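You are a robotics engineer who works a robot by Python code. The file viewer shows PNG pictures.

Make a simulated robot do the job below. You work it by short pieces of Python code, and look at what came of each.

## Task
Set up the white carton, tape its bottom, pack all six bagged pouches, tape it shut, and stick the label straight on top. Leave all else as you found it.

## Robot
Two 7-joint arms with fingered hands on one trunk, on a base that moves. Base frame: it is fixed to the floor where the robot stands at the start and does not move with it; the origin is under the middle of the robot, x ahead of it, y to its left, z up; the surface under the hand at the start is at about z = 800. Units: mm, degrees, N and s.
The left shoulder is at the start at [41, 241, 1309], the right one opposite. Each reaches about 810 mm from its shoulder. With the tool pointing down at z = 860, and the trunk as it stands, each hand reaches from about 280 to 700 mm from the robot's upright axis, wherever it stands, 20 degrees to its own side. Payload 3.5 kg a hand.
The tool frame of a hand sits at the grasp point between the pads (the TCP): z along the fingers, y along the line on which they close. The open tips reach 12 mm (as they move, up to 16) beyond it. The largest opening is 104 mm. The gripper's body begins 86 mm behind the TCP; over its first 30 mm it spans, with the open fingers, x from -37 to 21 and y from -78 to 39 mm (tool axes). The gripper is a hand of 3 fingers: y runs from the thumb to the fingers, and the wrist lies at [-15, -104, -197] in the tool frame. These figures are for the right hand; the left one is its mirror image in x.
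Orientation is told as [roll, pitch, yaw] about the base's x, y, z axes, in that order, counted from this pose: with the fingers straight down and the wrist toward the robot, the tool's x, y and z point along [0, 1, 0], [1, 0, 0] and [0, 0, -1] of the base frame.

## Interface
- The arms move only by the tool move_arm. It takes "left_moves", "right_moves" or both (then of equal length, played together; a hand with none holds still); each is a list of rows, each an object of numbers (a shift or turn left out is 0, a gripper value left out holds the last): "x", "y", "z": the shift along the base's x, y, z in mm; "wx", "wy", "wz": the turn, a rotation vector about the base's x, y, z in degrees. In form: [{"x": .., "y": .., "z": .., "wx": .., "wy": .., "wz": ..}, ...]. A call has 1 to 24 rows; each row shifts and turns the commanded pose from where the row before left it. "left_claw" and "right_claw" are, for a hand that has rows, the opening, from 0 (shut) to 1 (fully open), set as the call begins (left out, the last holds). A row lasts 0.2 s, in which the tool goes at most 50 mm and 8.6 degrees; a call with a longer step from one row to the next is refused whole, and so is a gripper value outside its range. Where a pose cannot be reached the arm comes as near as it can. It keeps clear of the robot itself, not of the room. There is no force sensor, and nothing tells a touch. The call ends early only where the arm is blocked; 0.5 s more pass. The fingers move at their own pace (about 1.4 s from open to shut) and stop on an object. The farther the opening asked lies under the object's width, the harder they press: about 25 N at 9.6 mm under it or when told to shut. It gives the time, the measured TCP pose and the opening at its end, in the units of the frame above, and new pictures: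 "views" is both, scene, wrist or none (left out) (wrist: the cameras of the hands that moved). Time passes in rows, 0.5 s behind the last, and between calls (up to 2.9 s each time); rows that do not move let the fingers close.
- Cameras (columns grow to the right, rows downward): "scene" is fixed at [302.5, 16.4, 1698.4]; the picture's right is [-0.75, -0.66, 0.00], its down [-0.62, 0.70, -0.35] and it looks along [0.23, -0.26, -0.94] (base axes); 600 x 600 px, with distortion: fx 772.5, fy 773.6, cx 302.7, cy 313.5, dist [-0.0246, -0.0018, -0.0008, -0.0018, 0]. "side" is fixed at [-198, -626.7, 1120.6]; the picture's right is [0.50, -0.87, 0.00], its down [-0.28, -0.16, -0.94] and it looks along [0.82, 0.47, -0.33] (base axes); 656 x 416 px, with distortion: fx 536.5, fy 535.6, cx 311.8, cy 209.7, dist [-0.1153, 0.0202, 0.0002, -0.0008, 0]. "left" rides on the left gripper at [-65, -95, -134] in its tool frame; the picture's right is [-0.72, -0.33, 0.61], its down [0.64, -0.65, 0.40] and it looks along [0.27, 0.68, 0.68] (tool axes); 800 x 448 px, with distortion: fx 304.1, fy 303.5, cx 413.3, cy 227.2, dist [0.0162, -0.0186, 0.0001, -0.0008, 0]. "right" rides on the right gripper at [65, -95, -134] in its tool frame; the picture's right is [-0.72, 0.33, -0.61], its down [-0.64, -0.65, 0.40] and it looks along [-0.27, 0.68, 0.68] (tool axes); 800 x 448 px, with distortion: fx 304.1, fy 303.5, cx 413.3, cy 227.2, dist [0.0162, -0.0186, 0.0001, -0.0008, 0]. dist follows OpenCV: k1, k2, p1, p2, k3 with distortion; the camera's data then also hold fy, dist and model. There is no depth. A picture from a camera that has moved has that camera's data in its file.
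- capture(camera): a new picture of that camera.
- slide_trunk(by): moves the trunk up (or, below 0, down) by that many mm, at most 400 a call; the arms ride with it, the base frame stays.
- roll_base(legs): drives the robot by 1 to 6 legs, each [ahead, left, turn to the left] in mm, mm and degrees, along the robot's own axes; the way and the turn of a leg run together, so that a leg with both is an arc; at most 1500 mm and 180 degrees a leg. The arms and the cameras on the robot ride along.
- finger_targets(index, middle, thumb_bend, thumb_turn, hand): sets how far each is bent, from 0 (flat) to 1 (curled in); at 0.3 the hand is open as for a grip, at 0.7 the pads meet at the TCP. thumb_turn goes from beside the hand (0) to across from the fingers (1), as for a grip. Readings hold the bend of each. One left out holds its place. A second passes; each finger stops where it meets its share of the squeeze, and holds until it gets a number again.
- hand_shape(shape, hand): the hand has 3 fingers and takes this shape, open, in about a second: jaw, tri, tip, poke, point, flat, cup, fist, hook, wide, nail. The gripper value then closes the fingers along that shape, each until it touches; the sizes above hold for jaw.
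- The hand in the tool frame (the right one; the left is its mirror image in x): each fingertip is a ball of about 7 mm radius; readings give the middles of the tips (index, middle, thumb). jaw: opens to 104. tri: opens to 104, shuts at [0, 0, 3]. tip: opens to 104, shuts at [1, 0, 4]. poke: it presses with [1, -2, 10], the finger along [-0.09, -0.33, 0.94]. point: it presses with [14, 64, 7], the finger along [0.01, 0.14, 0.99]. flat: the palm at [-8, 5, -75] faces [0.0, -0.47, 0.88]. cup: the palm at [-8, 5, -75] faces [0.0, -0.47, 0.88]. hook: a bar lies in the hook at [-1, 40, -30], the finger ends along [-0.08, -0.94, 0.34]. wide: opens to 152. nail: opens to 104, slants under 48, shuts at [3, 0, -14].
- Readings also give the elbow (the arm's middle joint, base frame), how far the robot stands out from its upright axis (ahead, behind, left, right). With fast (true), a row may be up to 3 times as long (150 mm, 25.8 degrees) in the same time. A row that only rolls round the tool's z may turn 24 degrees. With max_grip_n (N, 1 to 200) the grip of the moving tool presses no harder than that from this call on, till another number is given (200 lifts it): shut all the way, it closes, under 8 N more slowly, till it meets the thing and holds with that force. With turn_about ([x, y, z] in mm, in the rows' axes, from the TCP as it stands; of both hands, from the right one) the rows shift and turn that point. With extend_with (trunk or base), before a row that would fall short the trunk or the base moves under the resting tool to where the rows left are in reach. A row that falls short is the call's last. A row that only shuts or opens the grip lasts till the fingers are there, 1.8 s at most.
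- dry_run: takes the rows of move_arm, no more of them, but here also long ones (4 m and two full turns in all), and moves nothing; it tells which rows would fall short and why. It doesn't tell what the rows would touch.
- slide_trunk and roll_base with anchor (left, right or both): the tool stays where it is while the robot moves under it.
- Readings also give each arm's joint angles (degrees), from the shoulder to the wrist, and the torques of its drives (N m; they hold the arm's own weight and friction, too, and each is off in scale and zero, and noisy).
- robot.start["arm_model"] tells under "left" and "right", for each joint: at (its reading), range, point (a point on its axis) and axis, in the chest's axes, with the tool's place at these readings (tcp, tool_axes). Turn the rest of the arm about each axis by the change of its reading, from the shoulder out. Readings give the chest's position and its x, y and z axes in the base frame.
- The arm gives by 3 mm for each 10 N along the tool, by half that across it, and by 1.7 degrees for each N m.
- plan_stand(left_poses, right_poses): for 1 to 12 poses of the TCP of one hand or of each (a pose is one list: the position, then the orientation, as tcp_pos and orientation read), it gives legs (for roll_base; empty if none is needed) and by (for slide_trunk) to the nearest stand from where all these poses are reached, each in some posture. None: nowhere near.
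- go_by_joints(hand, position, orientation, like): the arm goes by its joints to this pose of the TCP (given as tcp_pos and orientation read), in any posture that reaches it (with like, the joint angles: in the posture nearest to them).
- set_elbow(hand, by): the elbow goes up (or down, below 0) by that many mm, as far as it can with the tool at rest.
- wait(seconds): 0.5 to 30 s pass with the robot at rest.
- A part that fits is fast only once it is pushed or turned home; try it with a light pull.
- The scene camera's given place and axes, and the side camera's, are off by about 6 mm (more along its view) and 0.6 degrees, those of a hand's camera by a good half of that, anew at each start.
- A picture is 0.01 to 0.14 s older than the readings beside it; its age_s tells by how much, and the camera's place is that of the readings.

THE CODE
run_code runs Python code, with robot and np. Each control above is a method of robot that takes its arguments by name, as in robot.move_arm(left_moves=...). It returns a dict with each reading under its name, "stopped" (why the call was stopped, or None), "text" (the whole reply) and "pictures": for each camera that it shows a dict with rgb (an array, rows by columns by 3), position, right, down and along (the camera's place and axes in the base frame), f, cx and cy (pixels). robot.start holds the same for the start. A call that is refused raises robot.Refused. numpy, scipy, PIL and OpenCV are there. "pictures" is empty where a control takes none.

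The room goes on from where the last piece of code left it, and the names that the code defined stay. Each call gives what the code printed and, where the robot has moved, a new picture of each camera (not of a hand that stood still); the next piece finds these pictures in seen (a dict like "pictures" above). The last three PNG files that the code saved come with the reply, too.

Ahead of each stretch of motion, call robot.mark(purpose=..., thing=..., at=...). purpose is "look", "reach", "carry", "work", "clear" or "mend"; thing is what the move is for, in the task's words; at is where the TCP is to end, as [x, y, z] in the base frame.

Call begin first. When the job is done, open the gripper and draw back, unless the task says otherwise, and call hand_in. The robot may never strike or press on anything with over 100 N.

Request:
begin()

```text
The code runs in /workdir/runs/start0.
clock: 0.0
left_tcp_pos: [498.4, 37.1, 1130.4]
left_orientation: [0.0, 0.0, -0.1]
left_finger_gap: 103.5
left_shape: jaw
left_bend: [0.3, 0.3, 0.3, 0.97]
left_fingertips: [[-5.5, 58.5, 2.9], [10.9, 58.7, 4.3], [-0.1, -59.2, 1.6]]
left_joint angles: [56.0, 3.1, -41.2, 104.7, 13.7, -114.0, 45.4]
left_joint torques: [11.19, -0.32, 4.63, 2.11, -0.42, 0.49, -0.03]
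left_elbow: [294.0, 240.0, 1142.1]
right_tcp_pos: [335.0, -293.6, 981.8]
right_orientation: [0.0, 0.0, 0.0]
right_finger_gap: 103.6
right_shape: jaw
right_bend: [0.3, 0.3, 0.3, 0.97]
right_fingertips: [[6.1, 57.3, 3.1], [-10.6, 59.1, 4.1], [0.3, -58.8, 2.6]]
right_joint angles: [-13.1, 32.8, 4.9, 142.9, 23.0, -86.1, 22.9]
right_joint torques: [2.91, 4.35, 2.51, 3.7, -0.26, 0.53, 0.12]
right_elbow: [-4.7, -404.6, 1057.9]
trunk travel left (down, up): [-405.0, 349.0]
robot x, y, heading: [1.6, -0.5, -0.2]
stands out: [575.0, 240.0, 308.0, 477.0]
chest position: [20.5, 0.0, 1310.3]
chest axes: [[0.9983, 0.0, -0.0591], [0.0, 1.0, 0.0], [0.0591, 0.0, 0.9983]]
at 0 s; pictures: scene, right, left, side
```

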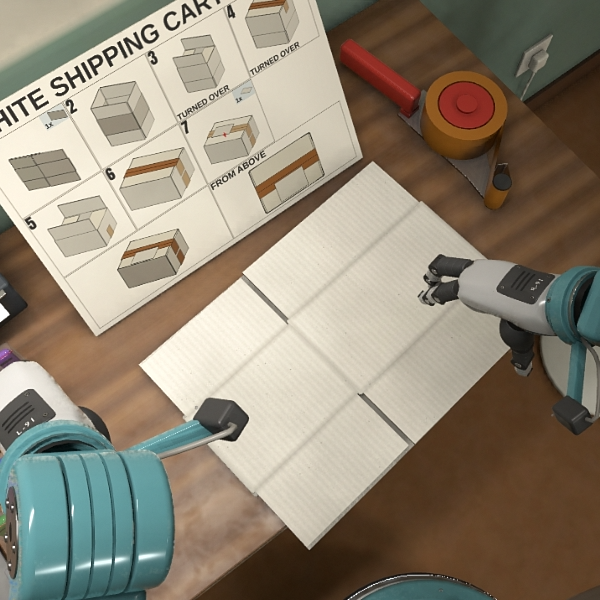

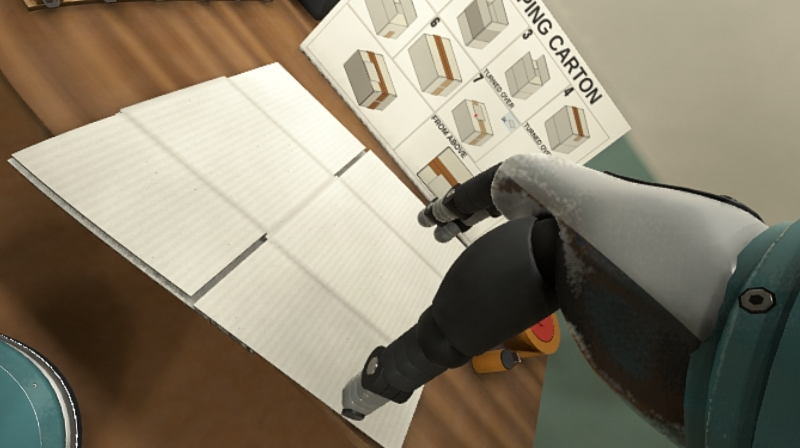

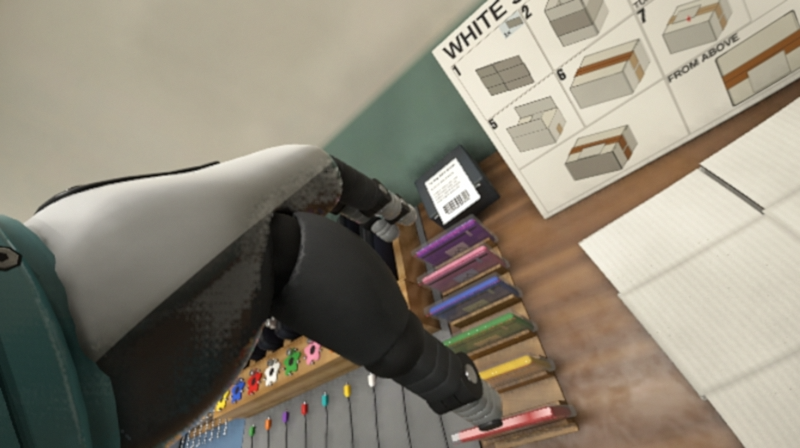

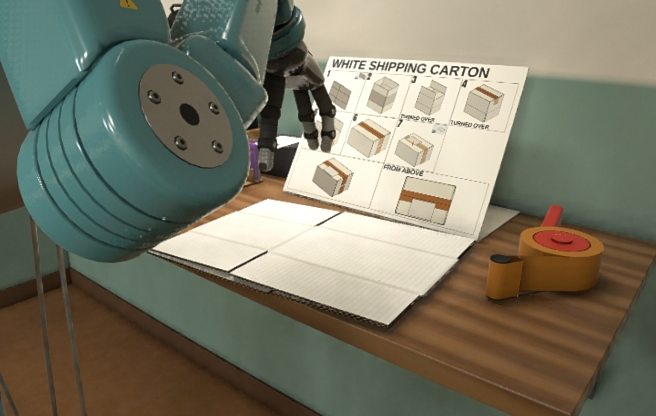

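```python
import cv2, json
from PIL import Image
print(robot.start.keys())
P=robot.start['pictures']
for k,v in P.items():
    print(k,{a:(b if a!='rgb' else b.shape) for a,b in v.items()})
print(robot.start['arm_model'])
def save(img,name,s=1,box=None):
    a=img
    if box: a=a[box[1]:box[3],box[0]:box[2]]
    a=cv2.resize(a,None,fx=s,fy=s,interpolation=cv2.INTER_CUBIC)
    Image.fromarray(a).save(name)
save(P['scene']['rgb'],'a.png',3.2,(0,0,380,340))
save(P['side']['rgb'],'b.png',4,(260,40,560,260))
save(P['left']['rgb'],'c.png',3,(380,0,800,448))
```

```text
dict_keys(['stopped', 'text', 'clock', 'left_tcp_pos', 'left_orientation', 'left_finger_gap', 'left_shape', 'left_bend', 'left_fingertips', 'left_joint angles', 'left_joint torques', 'left_elbow', 'right_tcp_pos', 'right_orientation', 'right_finger_gap', 'right_shape', 'right_bend', 'right_fingertips', 'right_joint angles', 'right_joint torques', 'right_elbow', 'trunk travel left (down, up)', 'robot x, y, heading', 'stands out', 'chest position', 'chest axes', 'pictures', 'arm_model'])
scene {'position': array([ 302.5,   16.4, 1698.4]), 'right': array([-0.7495, -0.662 ,  0.    ]), 'down': array([-0.6197,  0.7016, -0.3519]), 'along': array([ 0.2329, -0.2637, -0.9361]), 'f': 772.5, 'cx': 302.7, 'cy': 313.5, 'fy': 773.6, 'dist': array([-0.0246, -0.0018, -0.0008, -0.0018,  0.    ]), 'model': 'radial', 'age_s': 0.085, 'rgb': (600, 600, 3)}
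right {'position': array([ 239.9, -228.8, 1115.1]), 'right': array([ 0.3277, -0.7186,  0.6134]), 'down': array([-0.6511, -0.6423, -0.4045]), 'along': array([ 0.6846, -0.2669, -0.6783]), 'f': 304.1, 'cx': 413.3, 'cy': 227.2, 'fy': 303.5, 'dist': array([ 0.0162, -0.0186,  0.0001, -0.0008,  0.    ]), 'model': 'radial', 'age_s': 0.079, 'rgb': (448, 800, 3)}
left {'position': array([ 405.9,  -27.2, 1264.5]), 'right': array([-0.3258, -0.719 , -0.614 ]), 'down': array([-0.6535,  0.6406, -0.4033]), 'along': array([ 0.6832,  0.2699, -0.6786]), 'f': 304.1, 'cx': 413.3, 'cy': 227.2, 'fy': 303.5, 'dist': array([ 0.0162, -0.0186,  0.0001, -0.0008,  0.    ]), 'model': 'radial', 'age_s': 0.08, 'rgb': (448, 800, 3)}
side {'position': array([-198. , -626.7, 1120.6]), 'right': array([ 0.4979, -0.8672,  0.    ]), 'down': array([-0.284 , -0.163 , -0.9449]), 'along': array([ 0.8194,  0.4704, -0.3274]), 'f': 536.5, 'cx': 311.8, 'cy': 209.7, 'fy': 535.6, 'dist': array([-0.1153,  0.0202,  0.0002, -0.0008,  0.    ]), 'model': 'radial', 'age_s': 0.089, 'rgb': (416, 656, 3)}
{'left': {'at': [55.98, 3.11, -41.25, 104.69, 13.69, -114.01, 45.41], 'range': [[-66.0, 170.0], [-23.0, 147.0], [-147.0, 147.0], [2.0, 144.0], [-164.0, 164.0], [-115.0, 115.0], [-172.0, 172.0]], 'point': [[20.0, 173.5, 0.0], [20.0, 240.5, 0.0], [94.9, 245.4, -50.5], [282.6, 238.0, -151.1], [328.9, 176.7, -97.7], [371.6, 53.5, 39.6], [407.3, 53.6, -2.3]], 'axis': [[0.0, -1.0, 0.0], [0.5594, 0.0, 0.8289], [-0.8277, -0.0542, 0.5586], [-0.3351, -0.7508, -0.5693], [-0.2256, 0.6506, -0.7252], [-0.5421, -0.7023, -0.4615], [-0.6476, -0.0008, 0.762]], 'slides': [False, False, False, False, False, False, False], 'tcp': [487.5, 38.6, -151.2], 'tool_axes': [[-0.0008, 1.0, 0.0003], [0.9983, 0.0008, 0.0587], [0.0587, 0.0004, -0.9983]]}, 'right':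 {'at': [-13.14, 32.77, 4.89, 142.86, 22.97, -86.06, 22.86], 'range': [[-66.0, 170.0], [-23.0, 147.0], [-147.0, 147.0], [2.0, 144.0], [-164.0, 164.0], [-115.0, 115.0], [-172.0, 172.0]], 'point': [[20.0, -173.5, 0.0], [20.0, -240.5, 0.0], [2.7, -289.5, -74.1], [-9.4, -405.8, -252.2], [76.0, -382.3, -222.1], [217.0, -308.8, -119.3], [252.6, -308.8, -161.2]], 'axis': [[0.0, -1.0, 0.0], [-0.9738, 0.0, 0.2272], [-0.1911, -0.5413, -0.8188], [0.0395, -0.8378, 0.5446], [0.7445, 0.3882, 0.5432], [0.2965, -0.9212, 0.2521], [0.6479, 0.0001, -0.7617]], 'slides': [False, False, False, False, False, False, False], 'tcp': [332.9, -293.7, -310.1], 'tool_axes': [[-0.0006, 1.0, -0.0004], [0.9983, 0.0006, 0.059], [0.059, -0.0003, -0.9983]]}}
at 0 s; pictures: a.png, b.png, c.png
```

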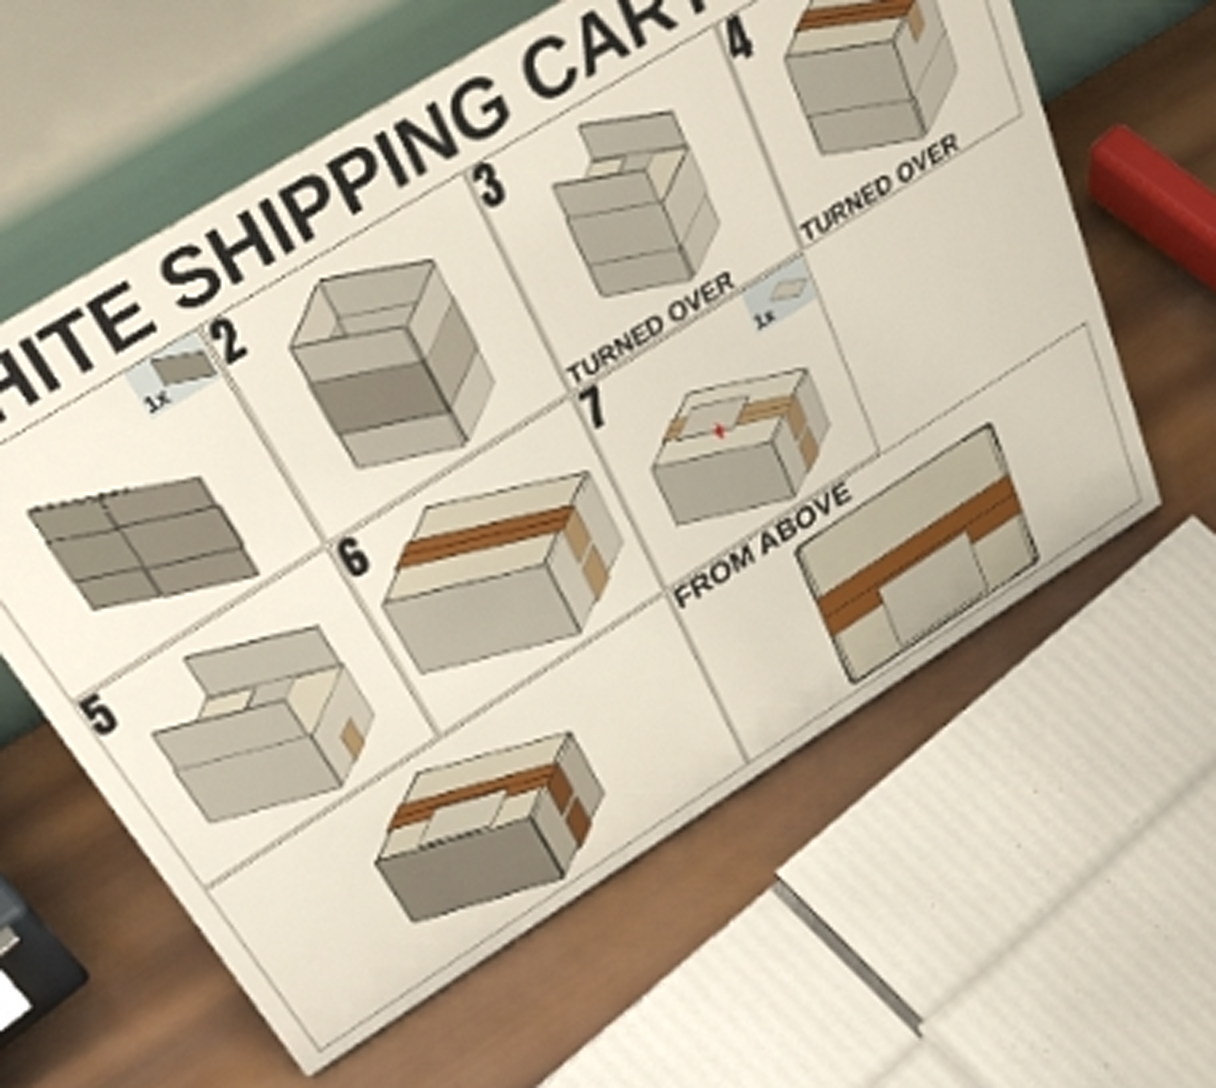

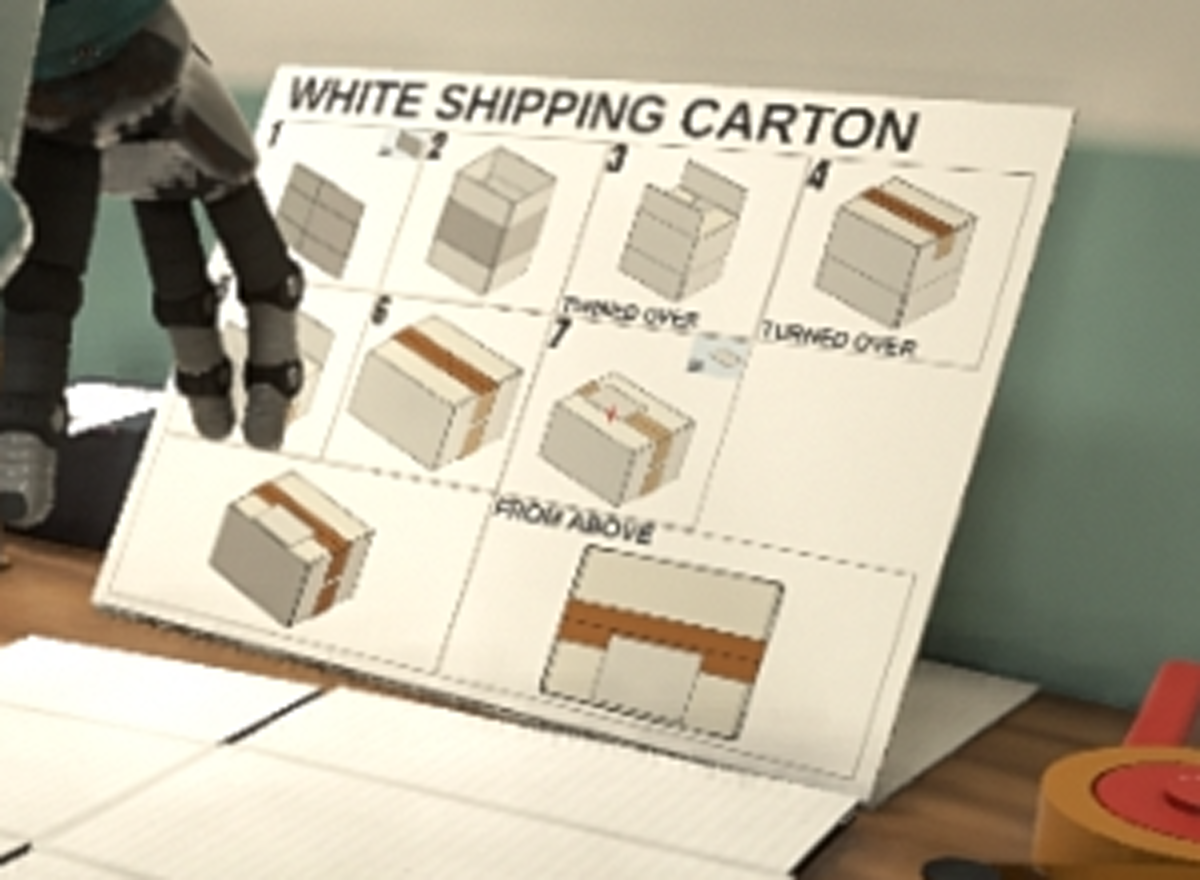

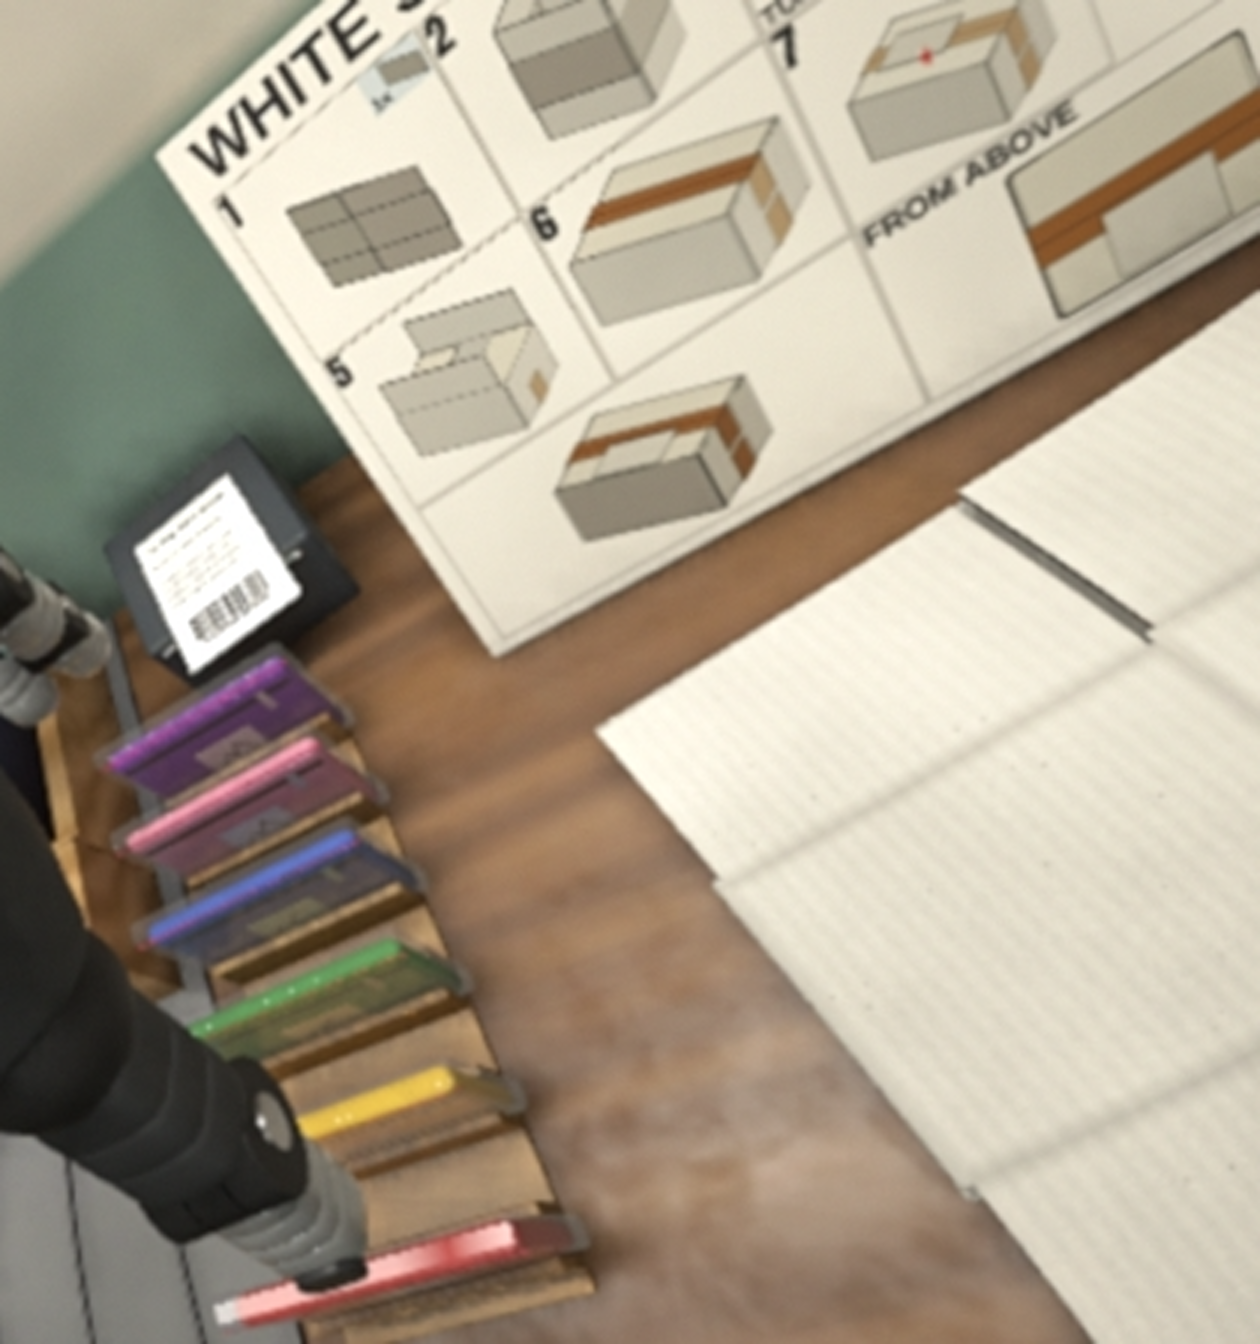

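```python
from scipy.spatial.transform import Rotation as Rot
np.set_printoptions(precision=1,suppress=True,linewidth=160)
def Kd(c): return np.array([[c['f'],0,c['cx']],[0,c['fy'],c['cy']],[0,0,1.]]),np.array(c['dist'],float)
def Rc(c): return np.array([c['right'],c['down'],c['along']],float).T
def ray(c,uv):
    K,d=Kd(c); n=cv2.undistortPointsIter(np.array([[uv]],float),K,d,None,None,(3,50,1e-9))[0,0]
    v=Rc(c)@np.array([n[0],n[1],1]); return np.array(c['position'],float),v/np.linalg.norm(v)
def onz(c,uv,z):
    o,v=ray(c,uv); return o+v*(z-o[2])/v[2]
def onplane(c,uv,p0,n):
    o,v=ray(c,uv); n=np.array(n,float); return o+v*((np.array(p0)-o)@n)/(v@n)
def tri(*obs):
    A=np.zeros((3,3));b=np.zeros(3);rs=[]
    for c,uv in obs:
        o,v=ray(c,uv);M=np.eye(3)-np.outer(v,v);A+=M;b+=M@o;rs.append((o,M))
    p=np.linalg.solve(A,b); return p,np.array([np.linalg.norm(M@(p-o)) for o,M in rs])
def proj(c,p):
    K,d=Kd(c);p=np.atleast_2d(np.array(p,float));q=(p-c['position'])@Rc(c)
    return cv2.projectPoints(q,np.zeros(3),np.zeros(3),K,d)[0][:,0]
def zoom(c,name,box,s=4,grid=20,pts=None,gam=1.0):
    img=c['rgb'] if isinstance(c,dict) else c
    a=img[box[1]:box[3],box[0]:box[2]]
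    if gam!=1: a=(255*(a/255.)**gam).astype(np.uint8)
    a=np.ascontiguousarray(cv2.resize(a,None,fx=s,fy=s,interpolation=cv2.INTER_CUBIC))
    if grid:
        for u in range((box[0]//grid+1)*grid,box[2],grid):
            x=int((u-box[0]+.5)*s); cv2.line(a,(x,0),(x,10),(255,0,0),1); cv2.putText(a,str(u),(x-12,22),0,.4,(255,0,0),1)
            for v in range((box[1]//grid+1)*grid,box[3],grid):
                cv2.circle(a,(x,int((v-box[1]+.5)*s)),1,(0,255,255),-1)
        for v in range((box[1]//grid+1)*grid,box[3],grid):
            y=int((v-box[1]+.5)*s); cv2.line(a,(0,y),(10,y),(255,0,0),1); cv2.putText(a,str(v),(12,y+4),0,.4,(255,0,0),1)
    if pts is not None:
        for u,v in proj(c,pts): cv2.circle(a,(int((u-box[0]+.5)*s),int((v-box[1]+.5)*s)),3,(255,0,255),-1)
    Image.fromarray(a).save(name)
P0=P
zoom(P['scene'],'a.png',(330,20,540,230),5,gam=.8)
zoom(P['side'],'b.png',(440,180,656,340),5,gam=.8)
zoom(P['side'],'c.png',(130,170,500,350),3,gam=.8)
```

```text
at 0 s; pictures: a.png, b.png, c.png
```

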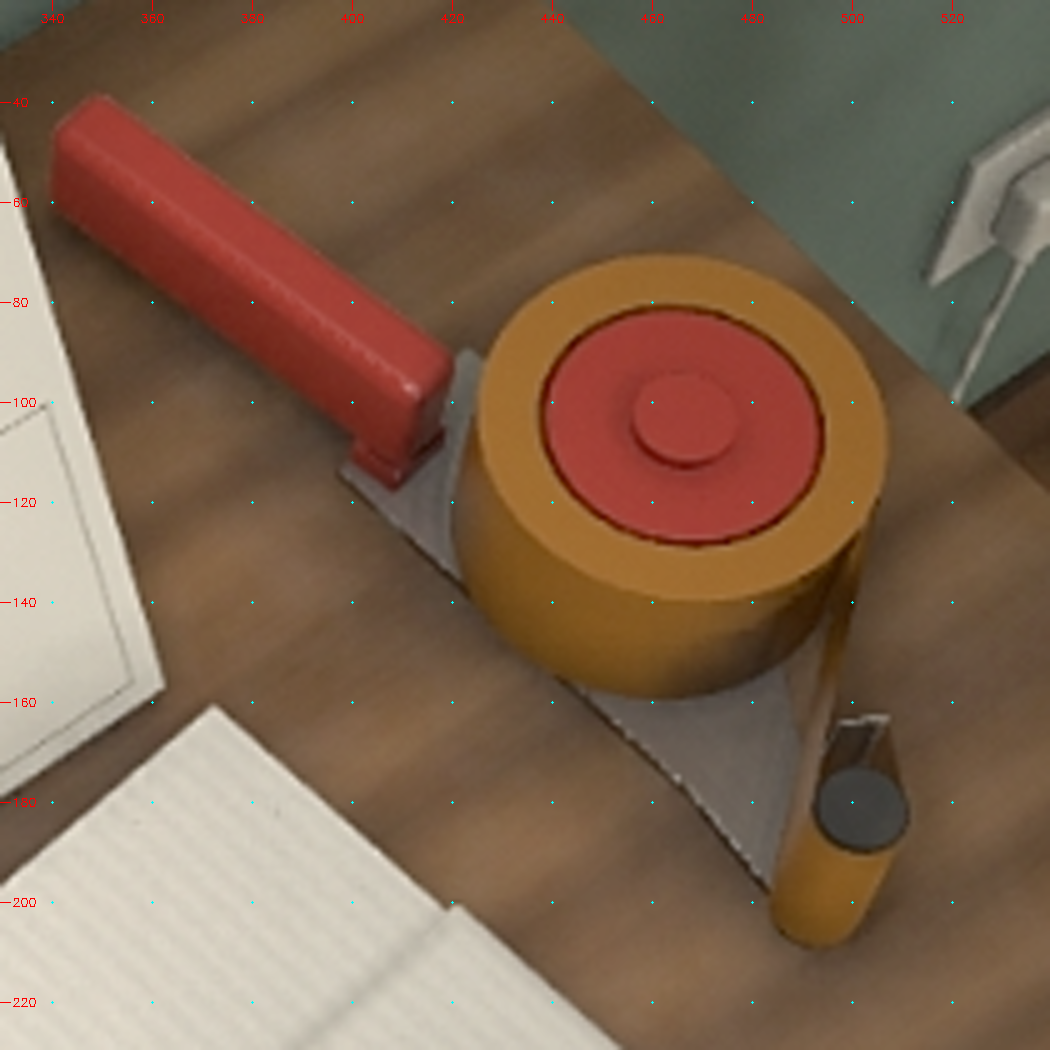

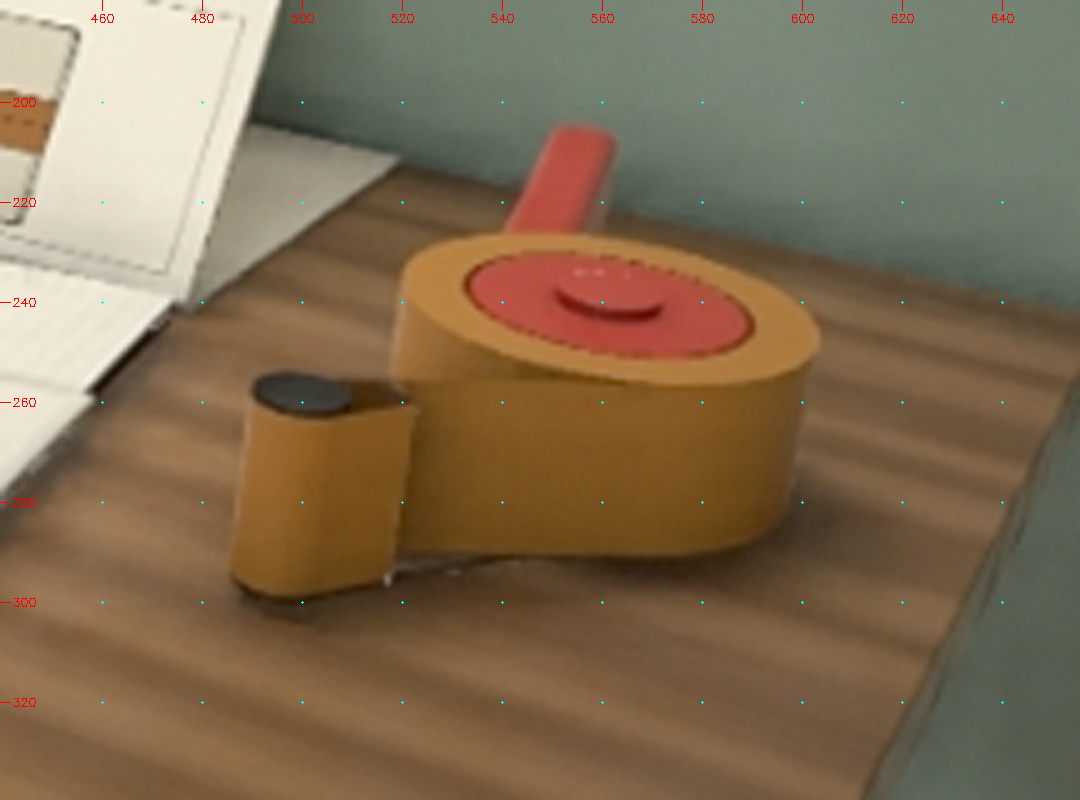

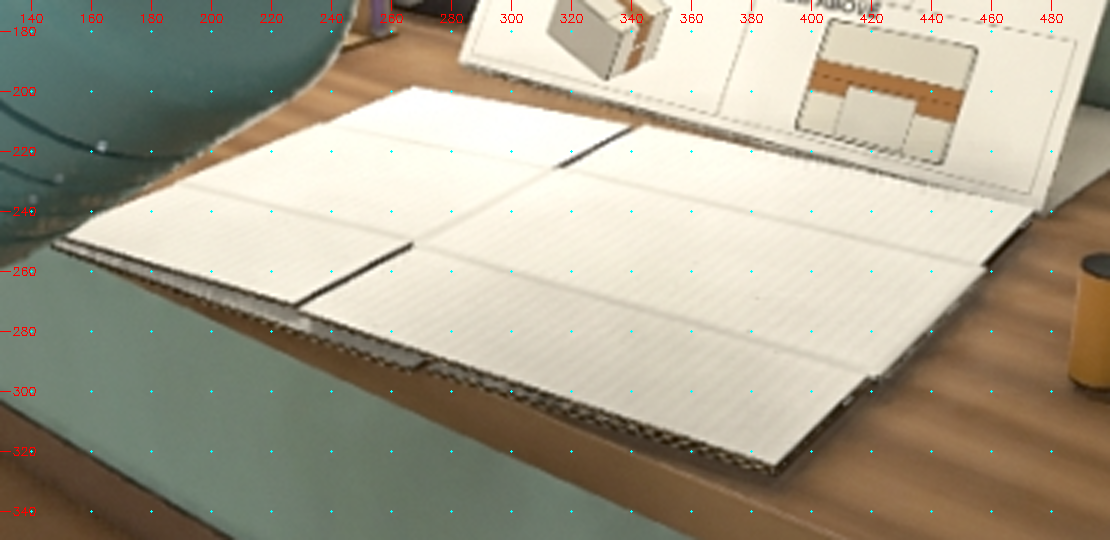

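```python
zoom(P['scene'],'a.png',(120,140,560,570),2.8,gam=1.2)
zoom(P['right'],'b.png',(0,30,480,448),2.6,gam=1.2)
zoom(P['left'],'c.png',(400,120,620,448),4,gam=.9)
```

```text
at 0 s; pictures: a.png, b.png, c.png
```

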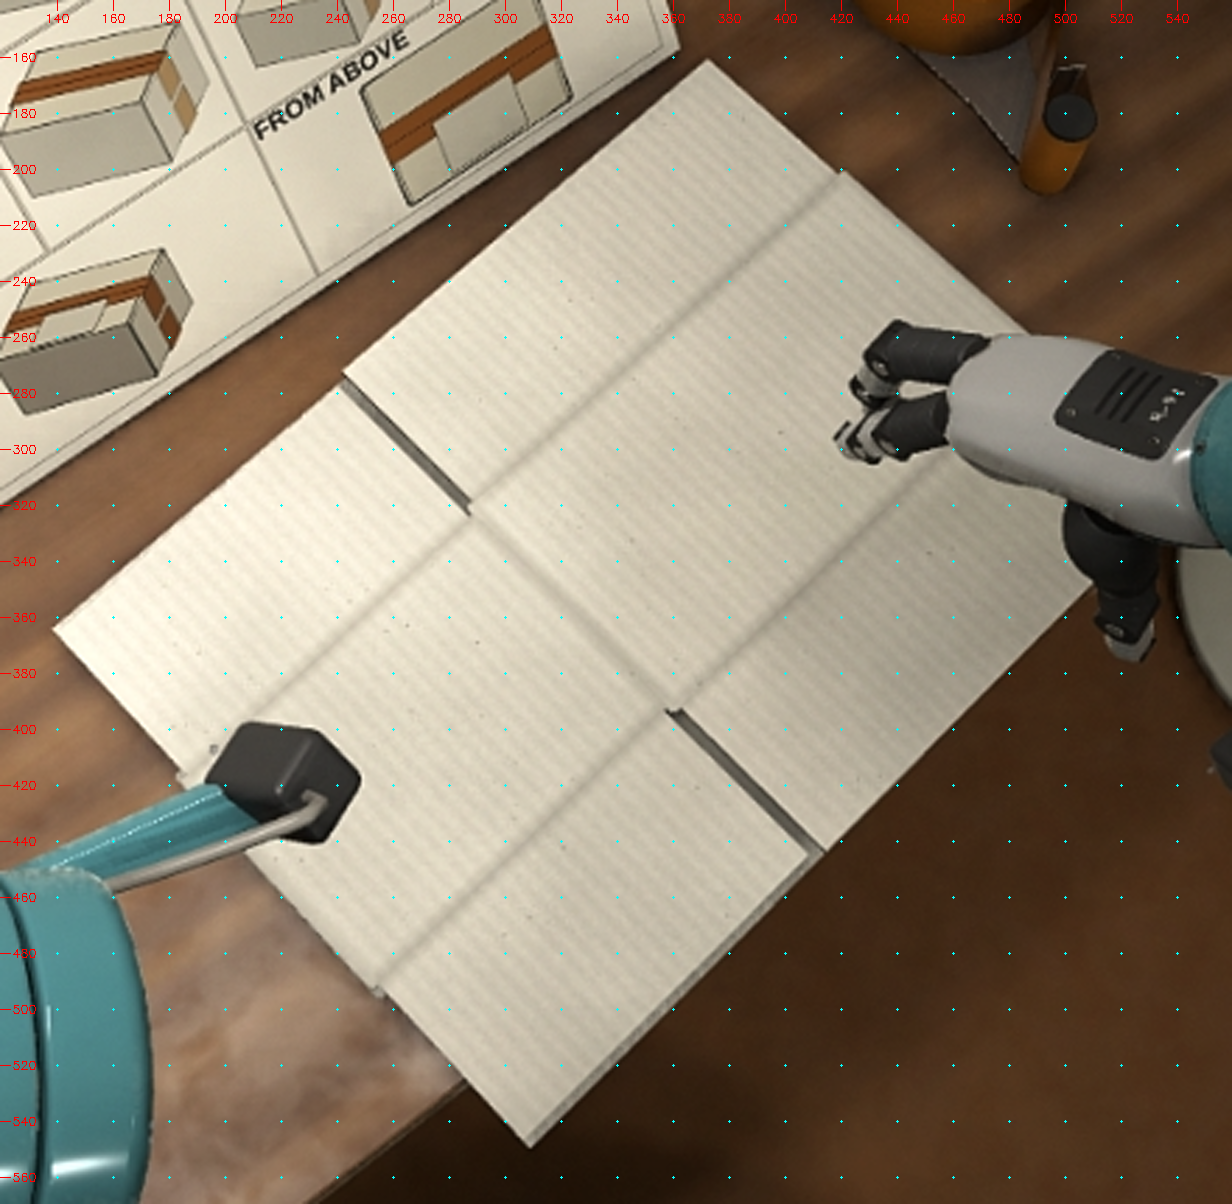

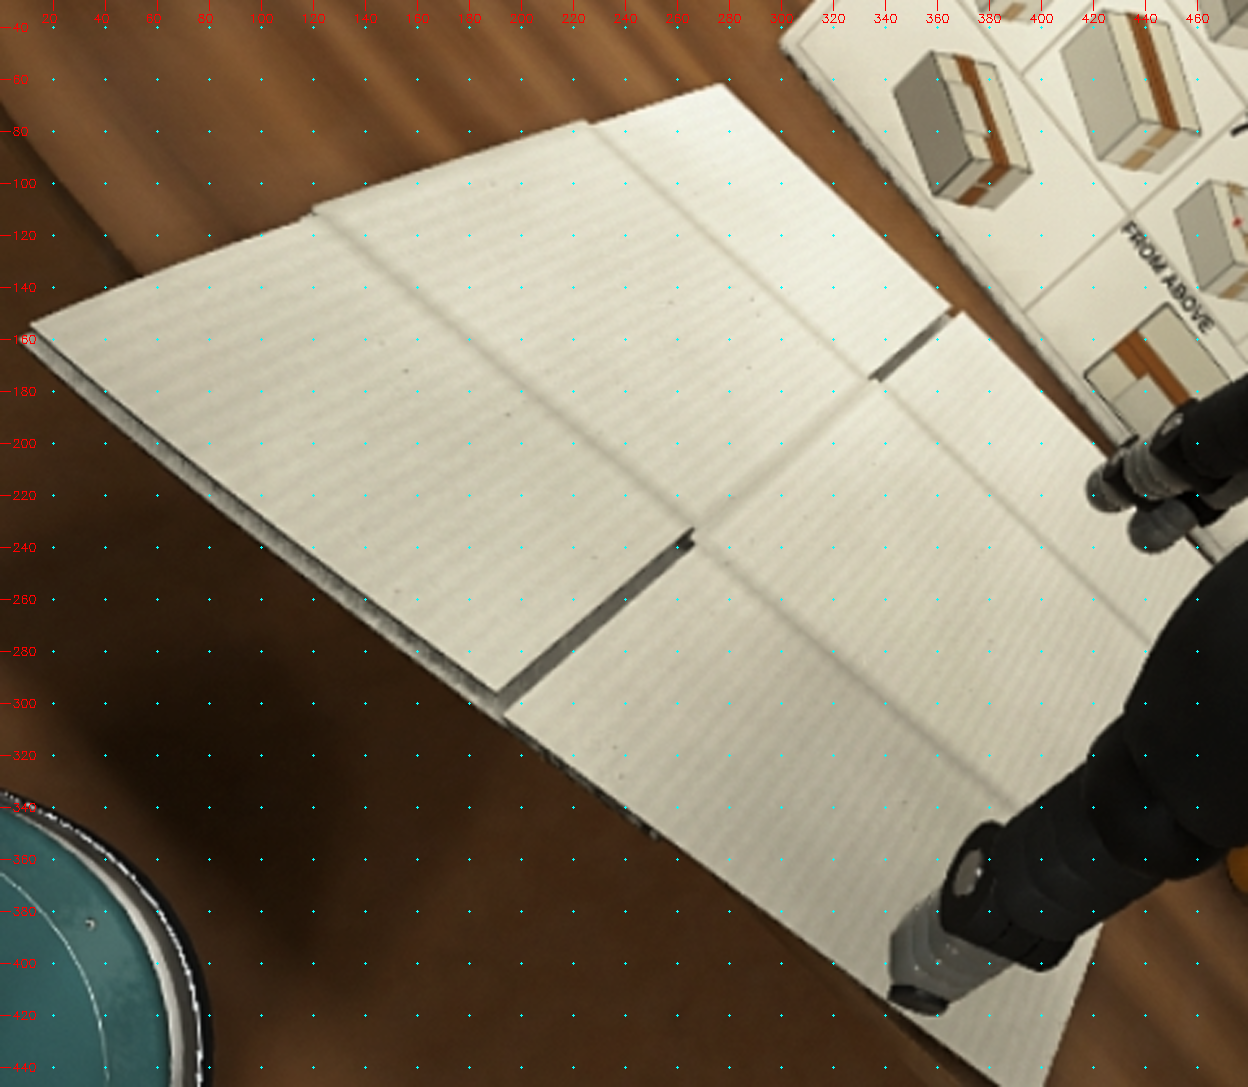

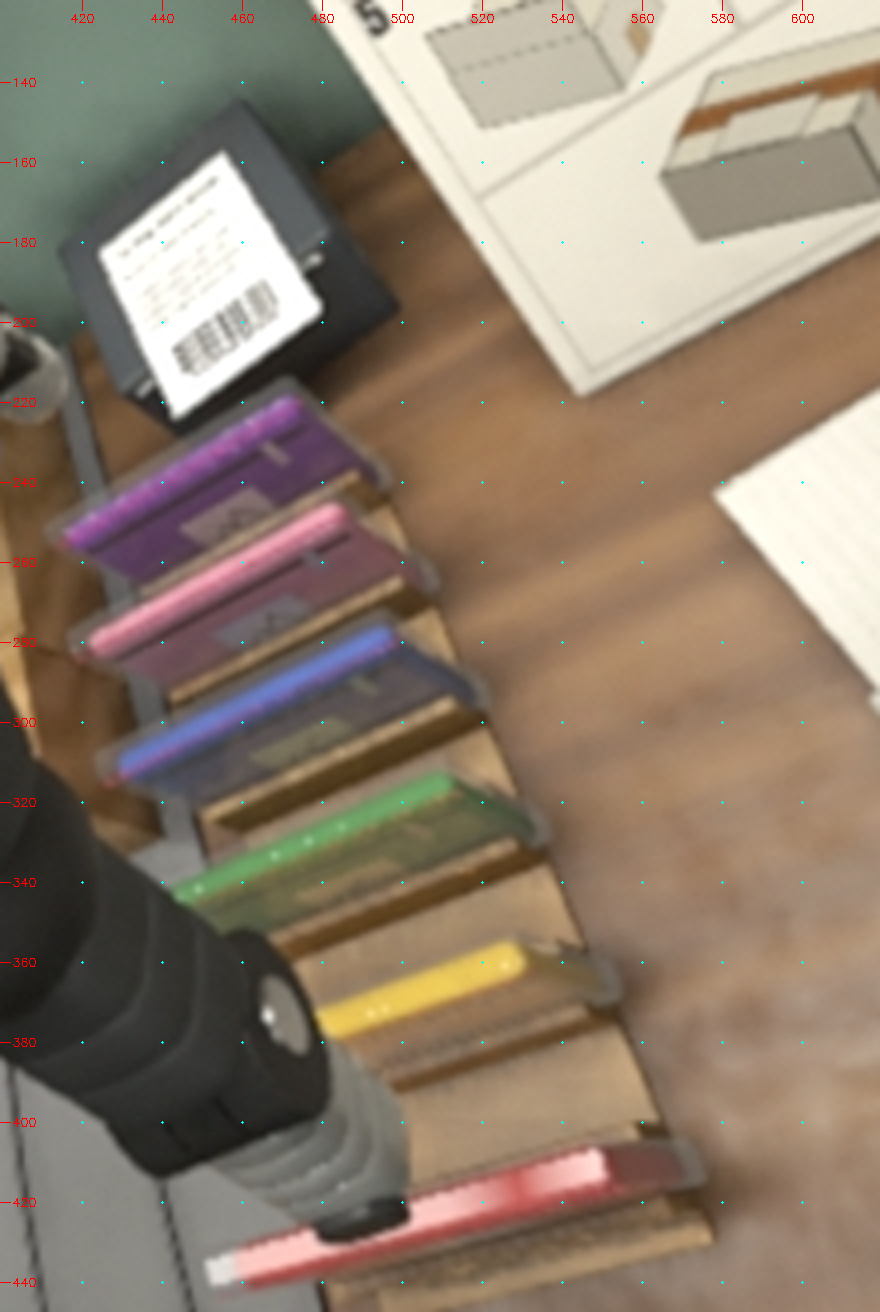

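```python
S,Rr,L,D=P['scene'],P['right'],P['left'],P['side']
def T(name,**k):
    m={'s':S,'r':Rr,'l':L,'d':D}
    p,e=tri(*[(m[a],b) for a,b in k.items()]);print(name,p,e);return p
T('FL',s=(138.5,364),r=(277.5,61.5),l=(578.5,243),d=(267,198.5))
T('Fslot',s=(242,272.5),r=(369.5,149),l=(700,163.5),d=(343.5,211))
T('Fslot in',s=(287,321),r=(336,175),l=(764,212),d=(316,225))
T('Nslot in',s=(360,393),r=(266,235),d=(266,251))
T('NL',s=(308.5,547),r=(11,154.5),d=(152,249))
T('Nslot L',s=(408.5,445),r=(190.5,295.5),d=(227,270.5))
T('FR',s=(372.5,160.5),d=(473.5,240))
T('FR crease',s=(420.5,200.5),d=(458.5,259))
T('L crease near',s=(254,494),r=(120,109))
T('L crease far',s=(183,417),r=(225,76),l=(617.5,295))
print('NR',onz(D,(388.5,323.5),810), onz(D,(423,295),810))
T('board BL',s=(97,336),r=(299.5,46),l=(545,218.5),d=(283,190.5))
T('board BR',s=(362.5,157),d=(477,241))
T('board TL',l=(432,51),d=(329,56.5))
T('board TR',r=(631,130),d=(529,67))
T('hub',s=(466.5,103),d=(561.5,238))
T('roller top',s=(502,181.5),d=(500,258.5))
T('handle end',s=(345,42),d=(556,205.5))
T('blade',s=(507,163),d=(523,260))
for uv in [(286,527),(230,570)]: print('edge',onz(S,uv,800))
for uv in [(440,22),(538,118),(600,183)]: print('right edge',onz(S,uv,800))
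for uv in [(52,134),(0,70)]: print('edge',onz(Rr,uv,800))
for uv in [(600,369),(656,244),(520,213),(300,303),(380,338)]: print('side',onz(D,uv,800))
for uv in [(577,429),(483,450),(495,247),(499,197),(417,205),(497,151)]: print('left',onz(L,uv,800))
```

```text
FL [623.3 -58.6 800.9] [8.4 2.2 9.  4. ]
Fslot [ 609.6 -229.7  810. ] [ 8.8  1.8 10.   3.2]
Fslot in [ 524.  -219.9  809.2] [ 9.7  1.7 10.3  2.4]
Nslot in [ 404.3 -205.8  801.3] [2.9 3.2 3. ]
NL [334.3 -32.1 793.5] [2.5 5.  2.8]
Nslot L [ 320.8 -196.7  800.8] [3.9 4.3 2. ]
FR [ 600.3 -462.3  801.7] [0. 0.]
FR crease [ 515.5 -459.7  800.9] [1.9 1.9]
L crease near [421.  -34.1 794.2] [1.9 1.9]
L crease far [537.4 -48.8 801.4] [8.6 2.3 8.3]
NR [ 288.9 -444.6  810. ] [ 371.1 -456.2  810. ]
board BL [691.  -50.  797.8] [6.2 3.1 7.9 2.5]
board BR [ 617.4 -463.4  793.4] [1.4 1.4]
board TL [ 827.   -83.5 1064.2] [5.3 5.3]
board TR [ 758.9 -493.7 1062.9] [1.4 1.4]
hub [ 549.3 -591.   847.1] [2.8 2.8]
roller top [ 444.9 -527.9  844.1] [2.5 2.5]
handle end [ 738.4 -566.3  835.6] [1.4 1.4]
blade [ 456.1 -554.6  843.4] [2.5 2.5]
edge [369.9 -31.7 800. ]
edge [385.5  43.8 800. ]
right edge [ 675.4 -708.1  800. ]
right edge [ 472.9 -667.4  800. ]
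right edge [ 351.3 -638.6  800. ]
edge [359.8 -33.2 800. ]
edge [373.1  37.2 800. ]
side [ 323.6 -662.   800. ]
side [ 734.  -730.4  800. ]
side [ 777.8 -505.   800. ]
side [ 295.9 -326.6  800. ]
side [ 272.  -442.2  800. ]
left [432.8  84.9 800. ]
left [460.2 212.1 800. ]
left [701.3  36.1 800. ]
left [781.7 -25.1 800. ]
left [920.2 124.4 800. ]
left [877.3 -82.2 800. ]
at 0 s; pictures: none, as the robot has not moved
```

```python
import datetime, os
print(os.cpu_count())
print([a for a in dir(robot) if not a.startswith('_')])
zoom(P['side'],'a.png',(130,230,430,345),5,grid=20,gam=.9)
zoom(P['side'],'b.png',(220,0,380,180),6,grid=20,gam=.7)
zoom(P['scene'],'c.png',(400,220,600,440),5,grid=20,gam=.7)
```

```text
2
['Refused', 'start']
at 0 s; pictures: a.png, b.png, c.png
```

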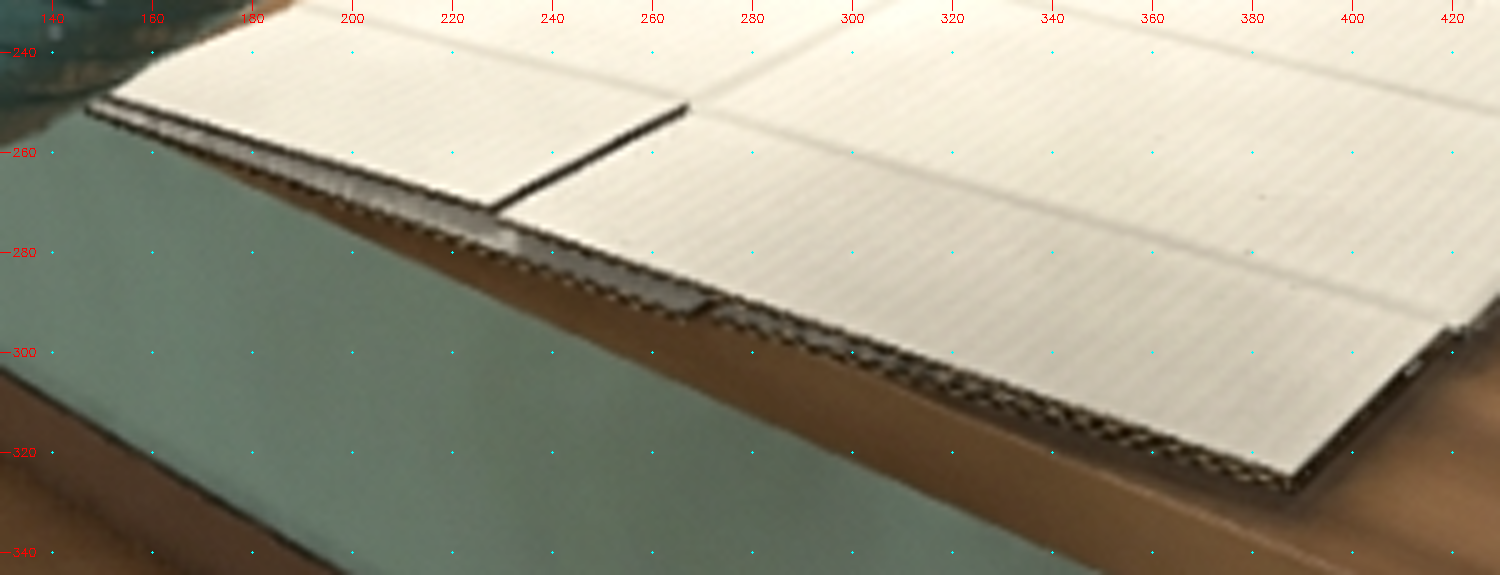

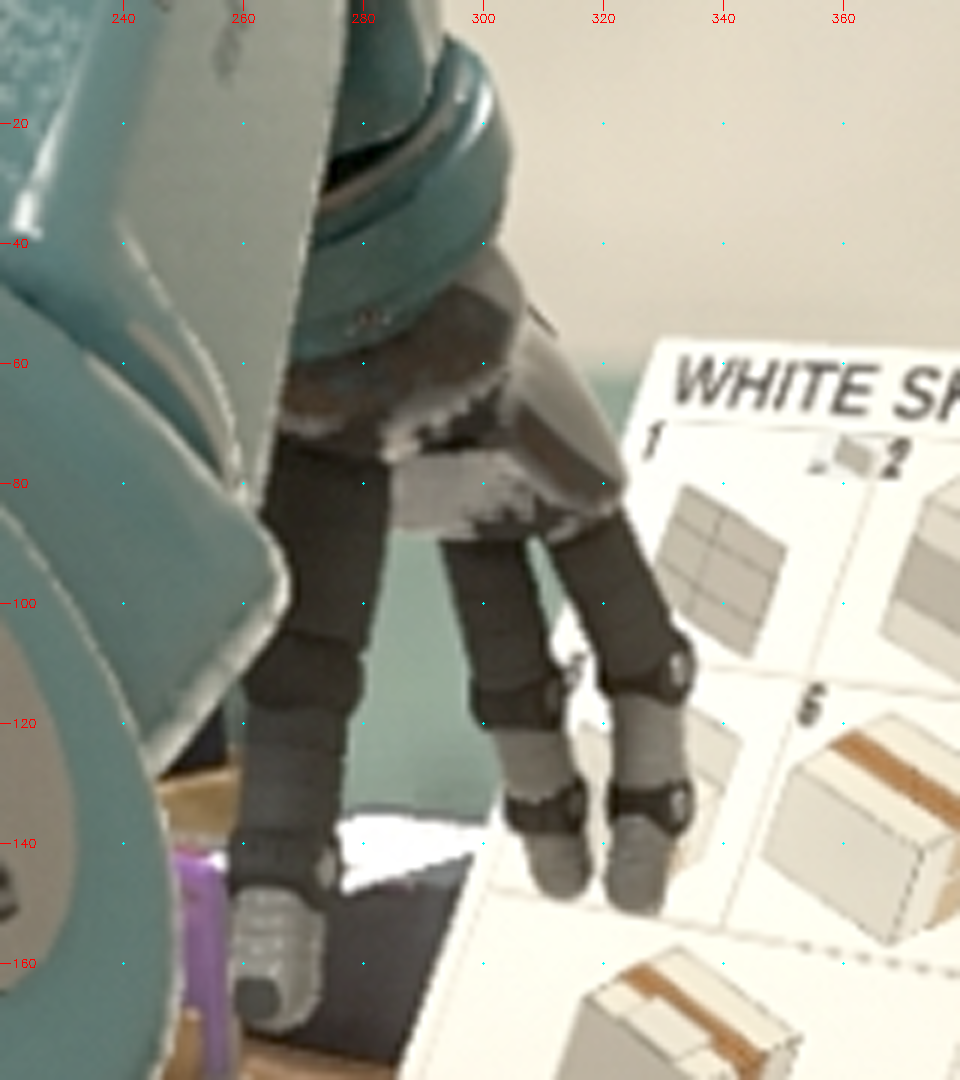

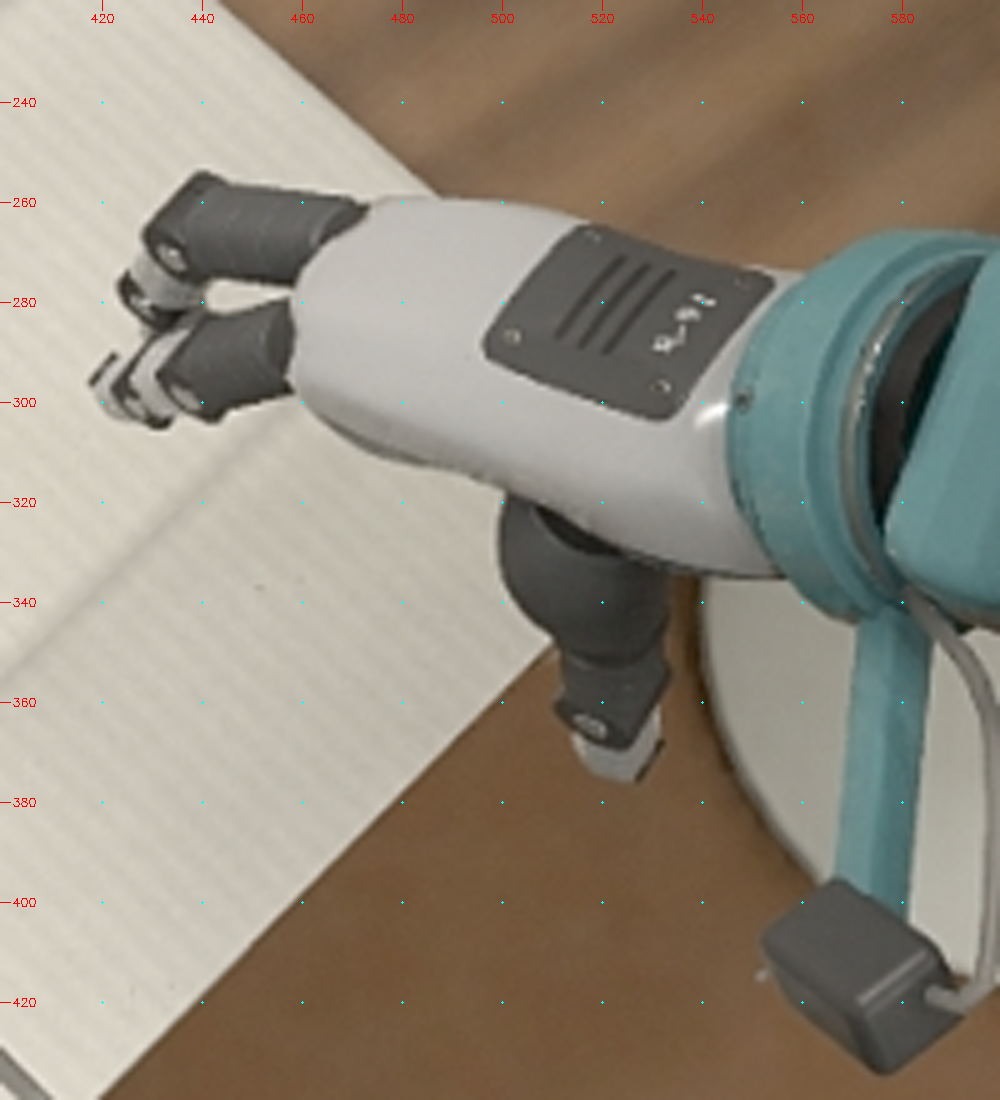

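```python
R0=np.array([[0,1,0],[1,0,0],[0,0,-1.]]).T
def RofO(o): return Rot.from_euler('xyz',o,degrees=True).as_matrix()@R0
def OofR(R): return Rot.from_matrix(R@R0.T).as_euler('xyz',degrees=True)
def rv(v): return Rot.from_rotvec(np.radians(np.array(v,float))).as_matrix()
def pose(r,h): return np.array(r[h+'_tcp_pos'],float),RofO(r[h+'_orientation'])
def tips(r,h):
    p,R=pose(r,h); return p+np.array(r[h+'_fingertips'])@R.T
st=robot.start
tp=np.vstack([tips(st,'right'),tips(st,'left')])
print(tp)
zoom(P['side'],'a.png',(240,110,350,190),9,grid=10,gam=.7,pts=tp)
zoom(P['right'],'b.png',(320,170,520,440),4,grid=20,gam=.7,pts=tp[:3])
zoom(P['left'],'c.png',(340,170,540,440),4,grid=20,gam=.7,pts=tp[3:])
print(proj(S,tp))
AM=st['arm_model']
def fk(h,q,full=False):
    m=AM[h];R=np.eye(3);t=np.zeros(3);pts=[];axs=[]
    for i in range(7):
        a=np.array(m['axis'][i],float);a/=np.linalg.norm(a);p=np.array(m['point'][i],float)
        pts.append(R@p+t);axs.append(R@a)
        Ri=Rot.from_rotvec(a*np.radians(q[i]-m['at'][i])).as_matrix()
        t=t+R@(p-Ri@p);R=R@Ri
    P_=R@np.array(m['tcp'])+t;Rt=R@np.array(m['tool_axes']).T
    return (P_,Rt,np.array(pts),np.array(axs)) if full else (P_,Rt)
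for h in ['left','right']:
    print(h,fk(h,[0,0,0,0,0,0,0],True))
```

```text
[[ 392.3 -287.5  978.7]
 [ 394.1 -304.2  977.7]
 [ 276.2 -293.3  979.2]
 [ 556.9   31.5 1127.5]
 [ 557.1   47.9 1126.1]
 [ 439.2   37.1 1128.8]]
[[436.  297.9]
 [444.5 285.7]
 [533.6 367.1]
 [ 40.2 383.9]
 [ 24.5 399.8]
 [142.5 493.1]]
left (array([ -15.2,  225.3, -800.4]), array([[-0. ,  0.8, -0.6],
       [ 1. , -0. , -0. ],
       [-0. , -0.6, -0.8]]), array([[  20. ,  173.5,    0. ],
       [  20. ,  240.5,    0. ],
       [  20. ,  240.5,  -90.5],
       [  48.8,  240.5, -301.6],
       [  20.1,  240.4, -390.7],
       [  20.1,  240.4, -580. ],
       [  20.1,  240.5, -635.1]]), array([[ 0., -1.,  0.],
       [ 1.,  0.,  0.],
       [-0.,  0.,  1.],
       [ 0., -1.,  0.],
       [-0.,  0.,  1.],
       [ 0., -1.,  0.],
       [-0.,  0.,  1.]]))
right (array([ -15.2, -225.4, -800.4]), array([[ 0. ,  0.8, -0.6],
       [ 1. , -0. ,  0. ],
       [ 0. , -0.6, -0.8]]), array([[  20. , -173.5,    0. ],
       [  20. , -240.5,    0. ],
       [  20. , -240.5,  -90.5],
       [  48.8, -240.5, -301.6],
       [  20.2, -240.6, -390.7],
       [  20.1, -240.6, -580. ],
       [  20.1, -240.6, -635. ]]), array([[ 0., -1.,  0.],
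       [-1.,  0., -0.],
       [ 0., -0., -1.],
       [-0., -1.,  0.],
       [ 0., -0., -1.],
       [ 0., -1., -0.],
       [ 0.,  0., -1.]]))
at 0 s; pictures: a.png, b.png, c.png
```

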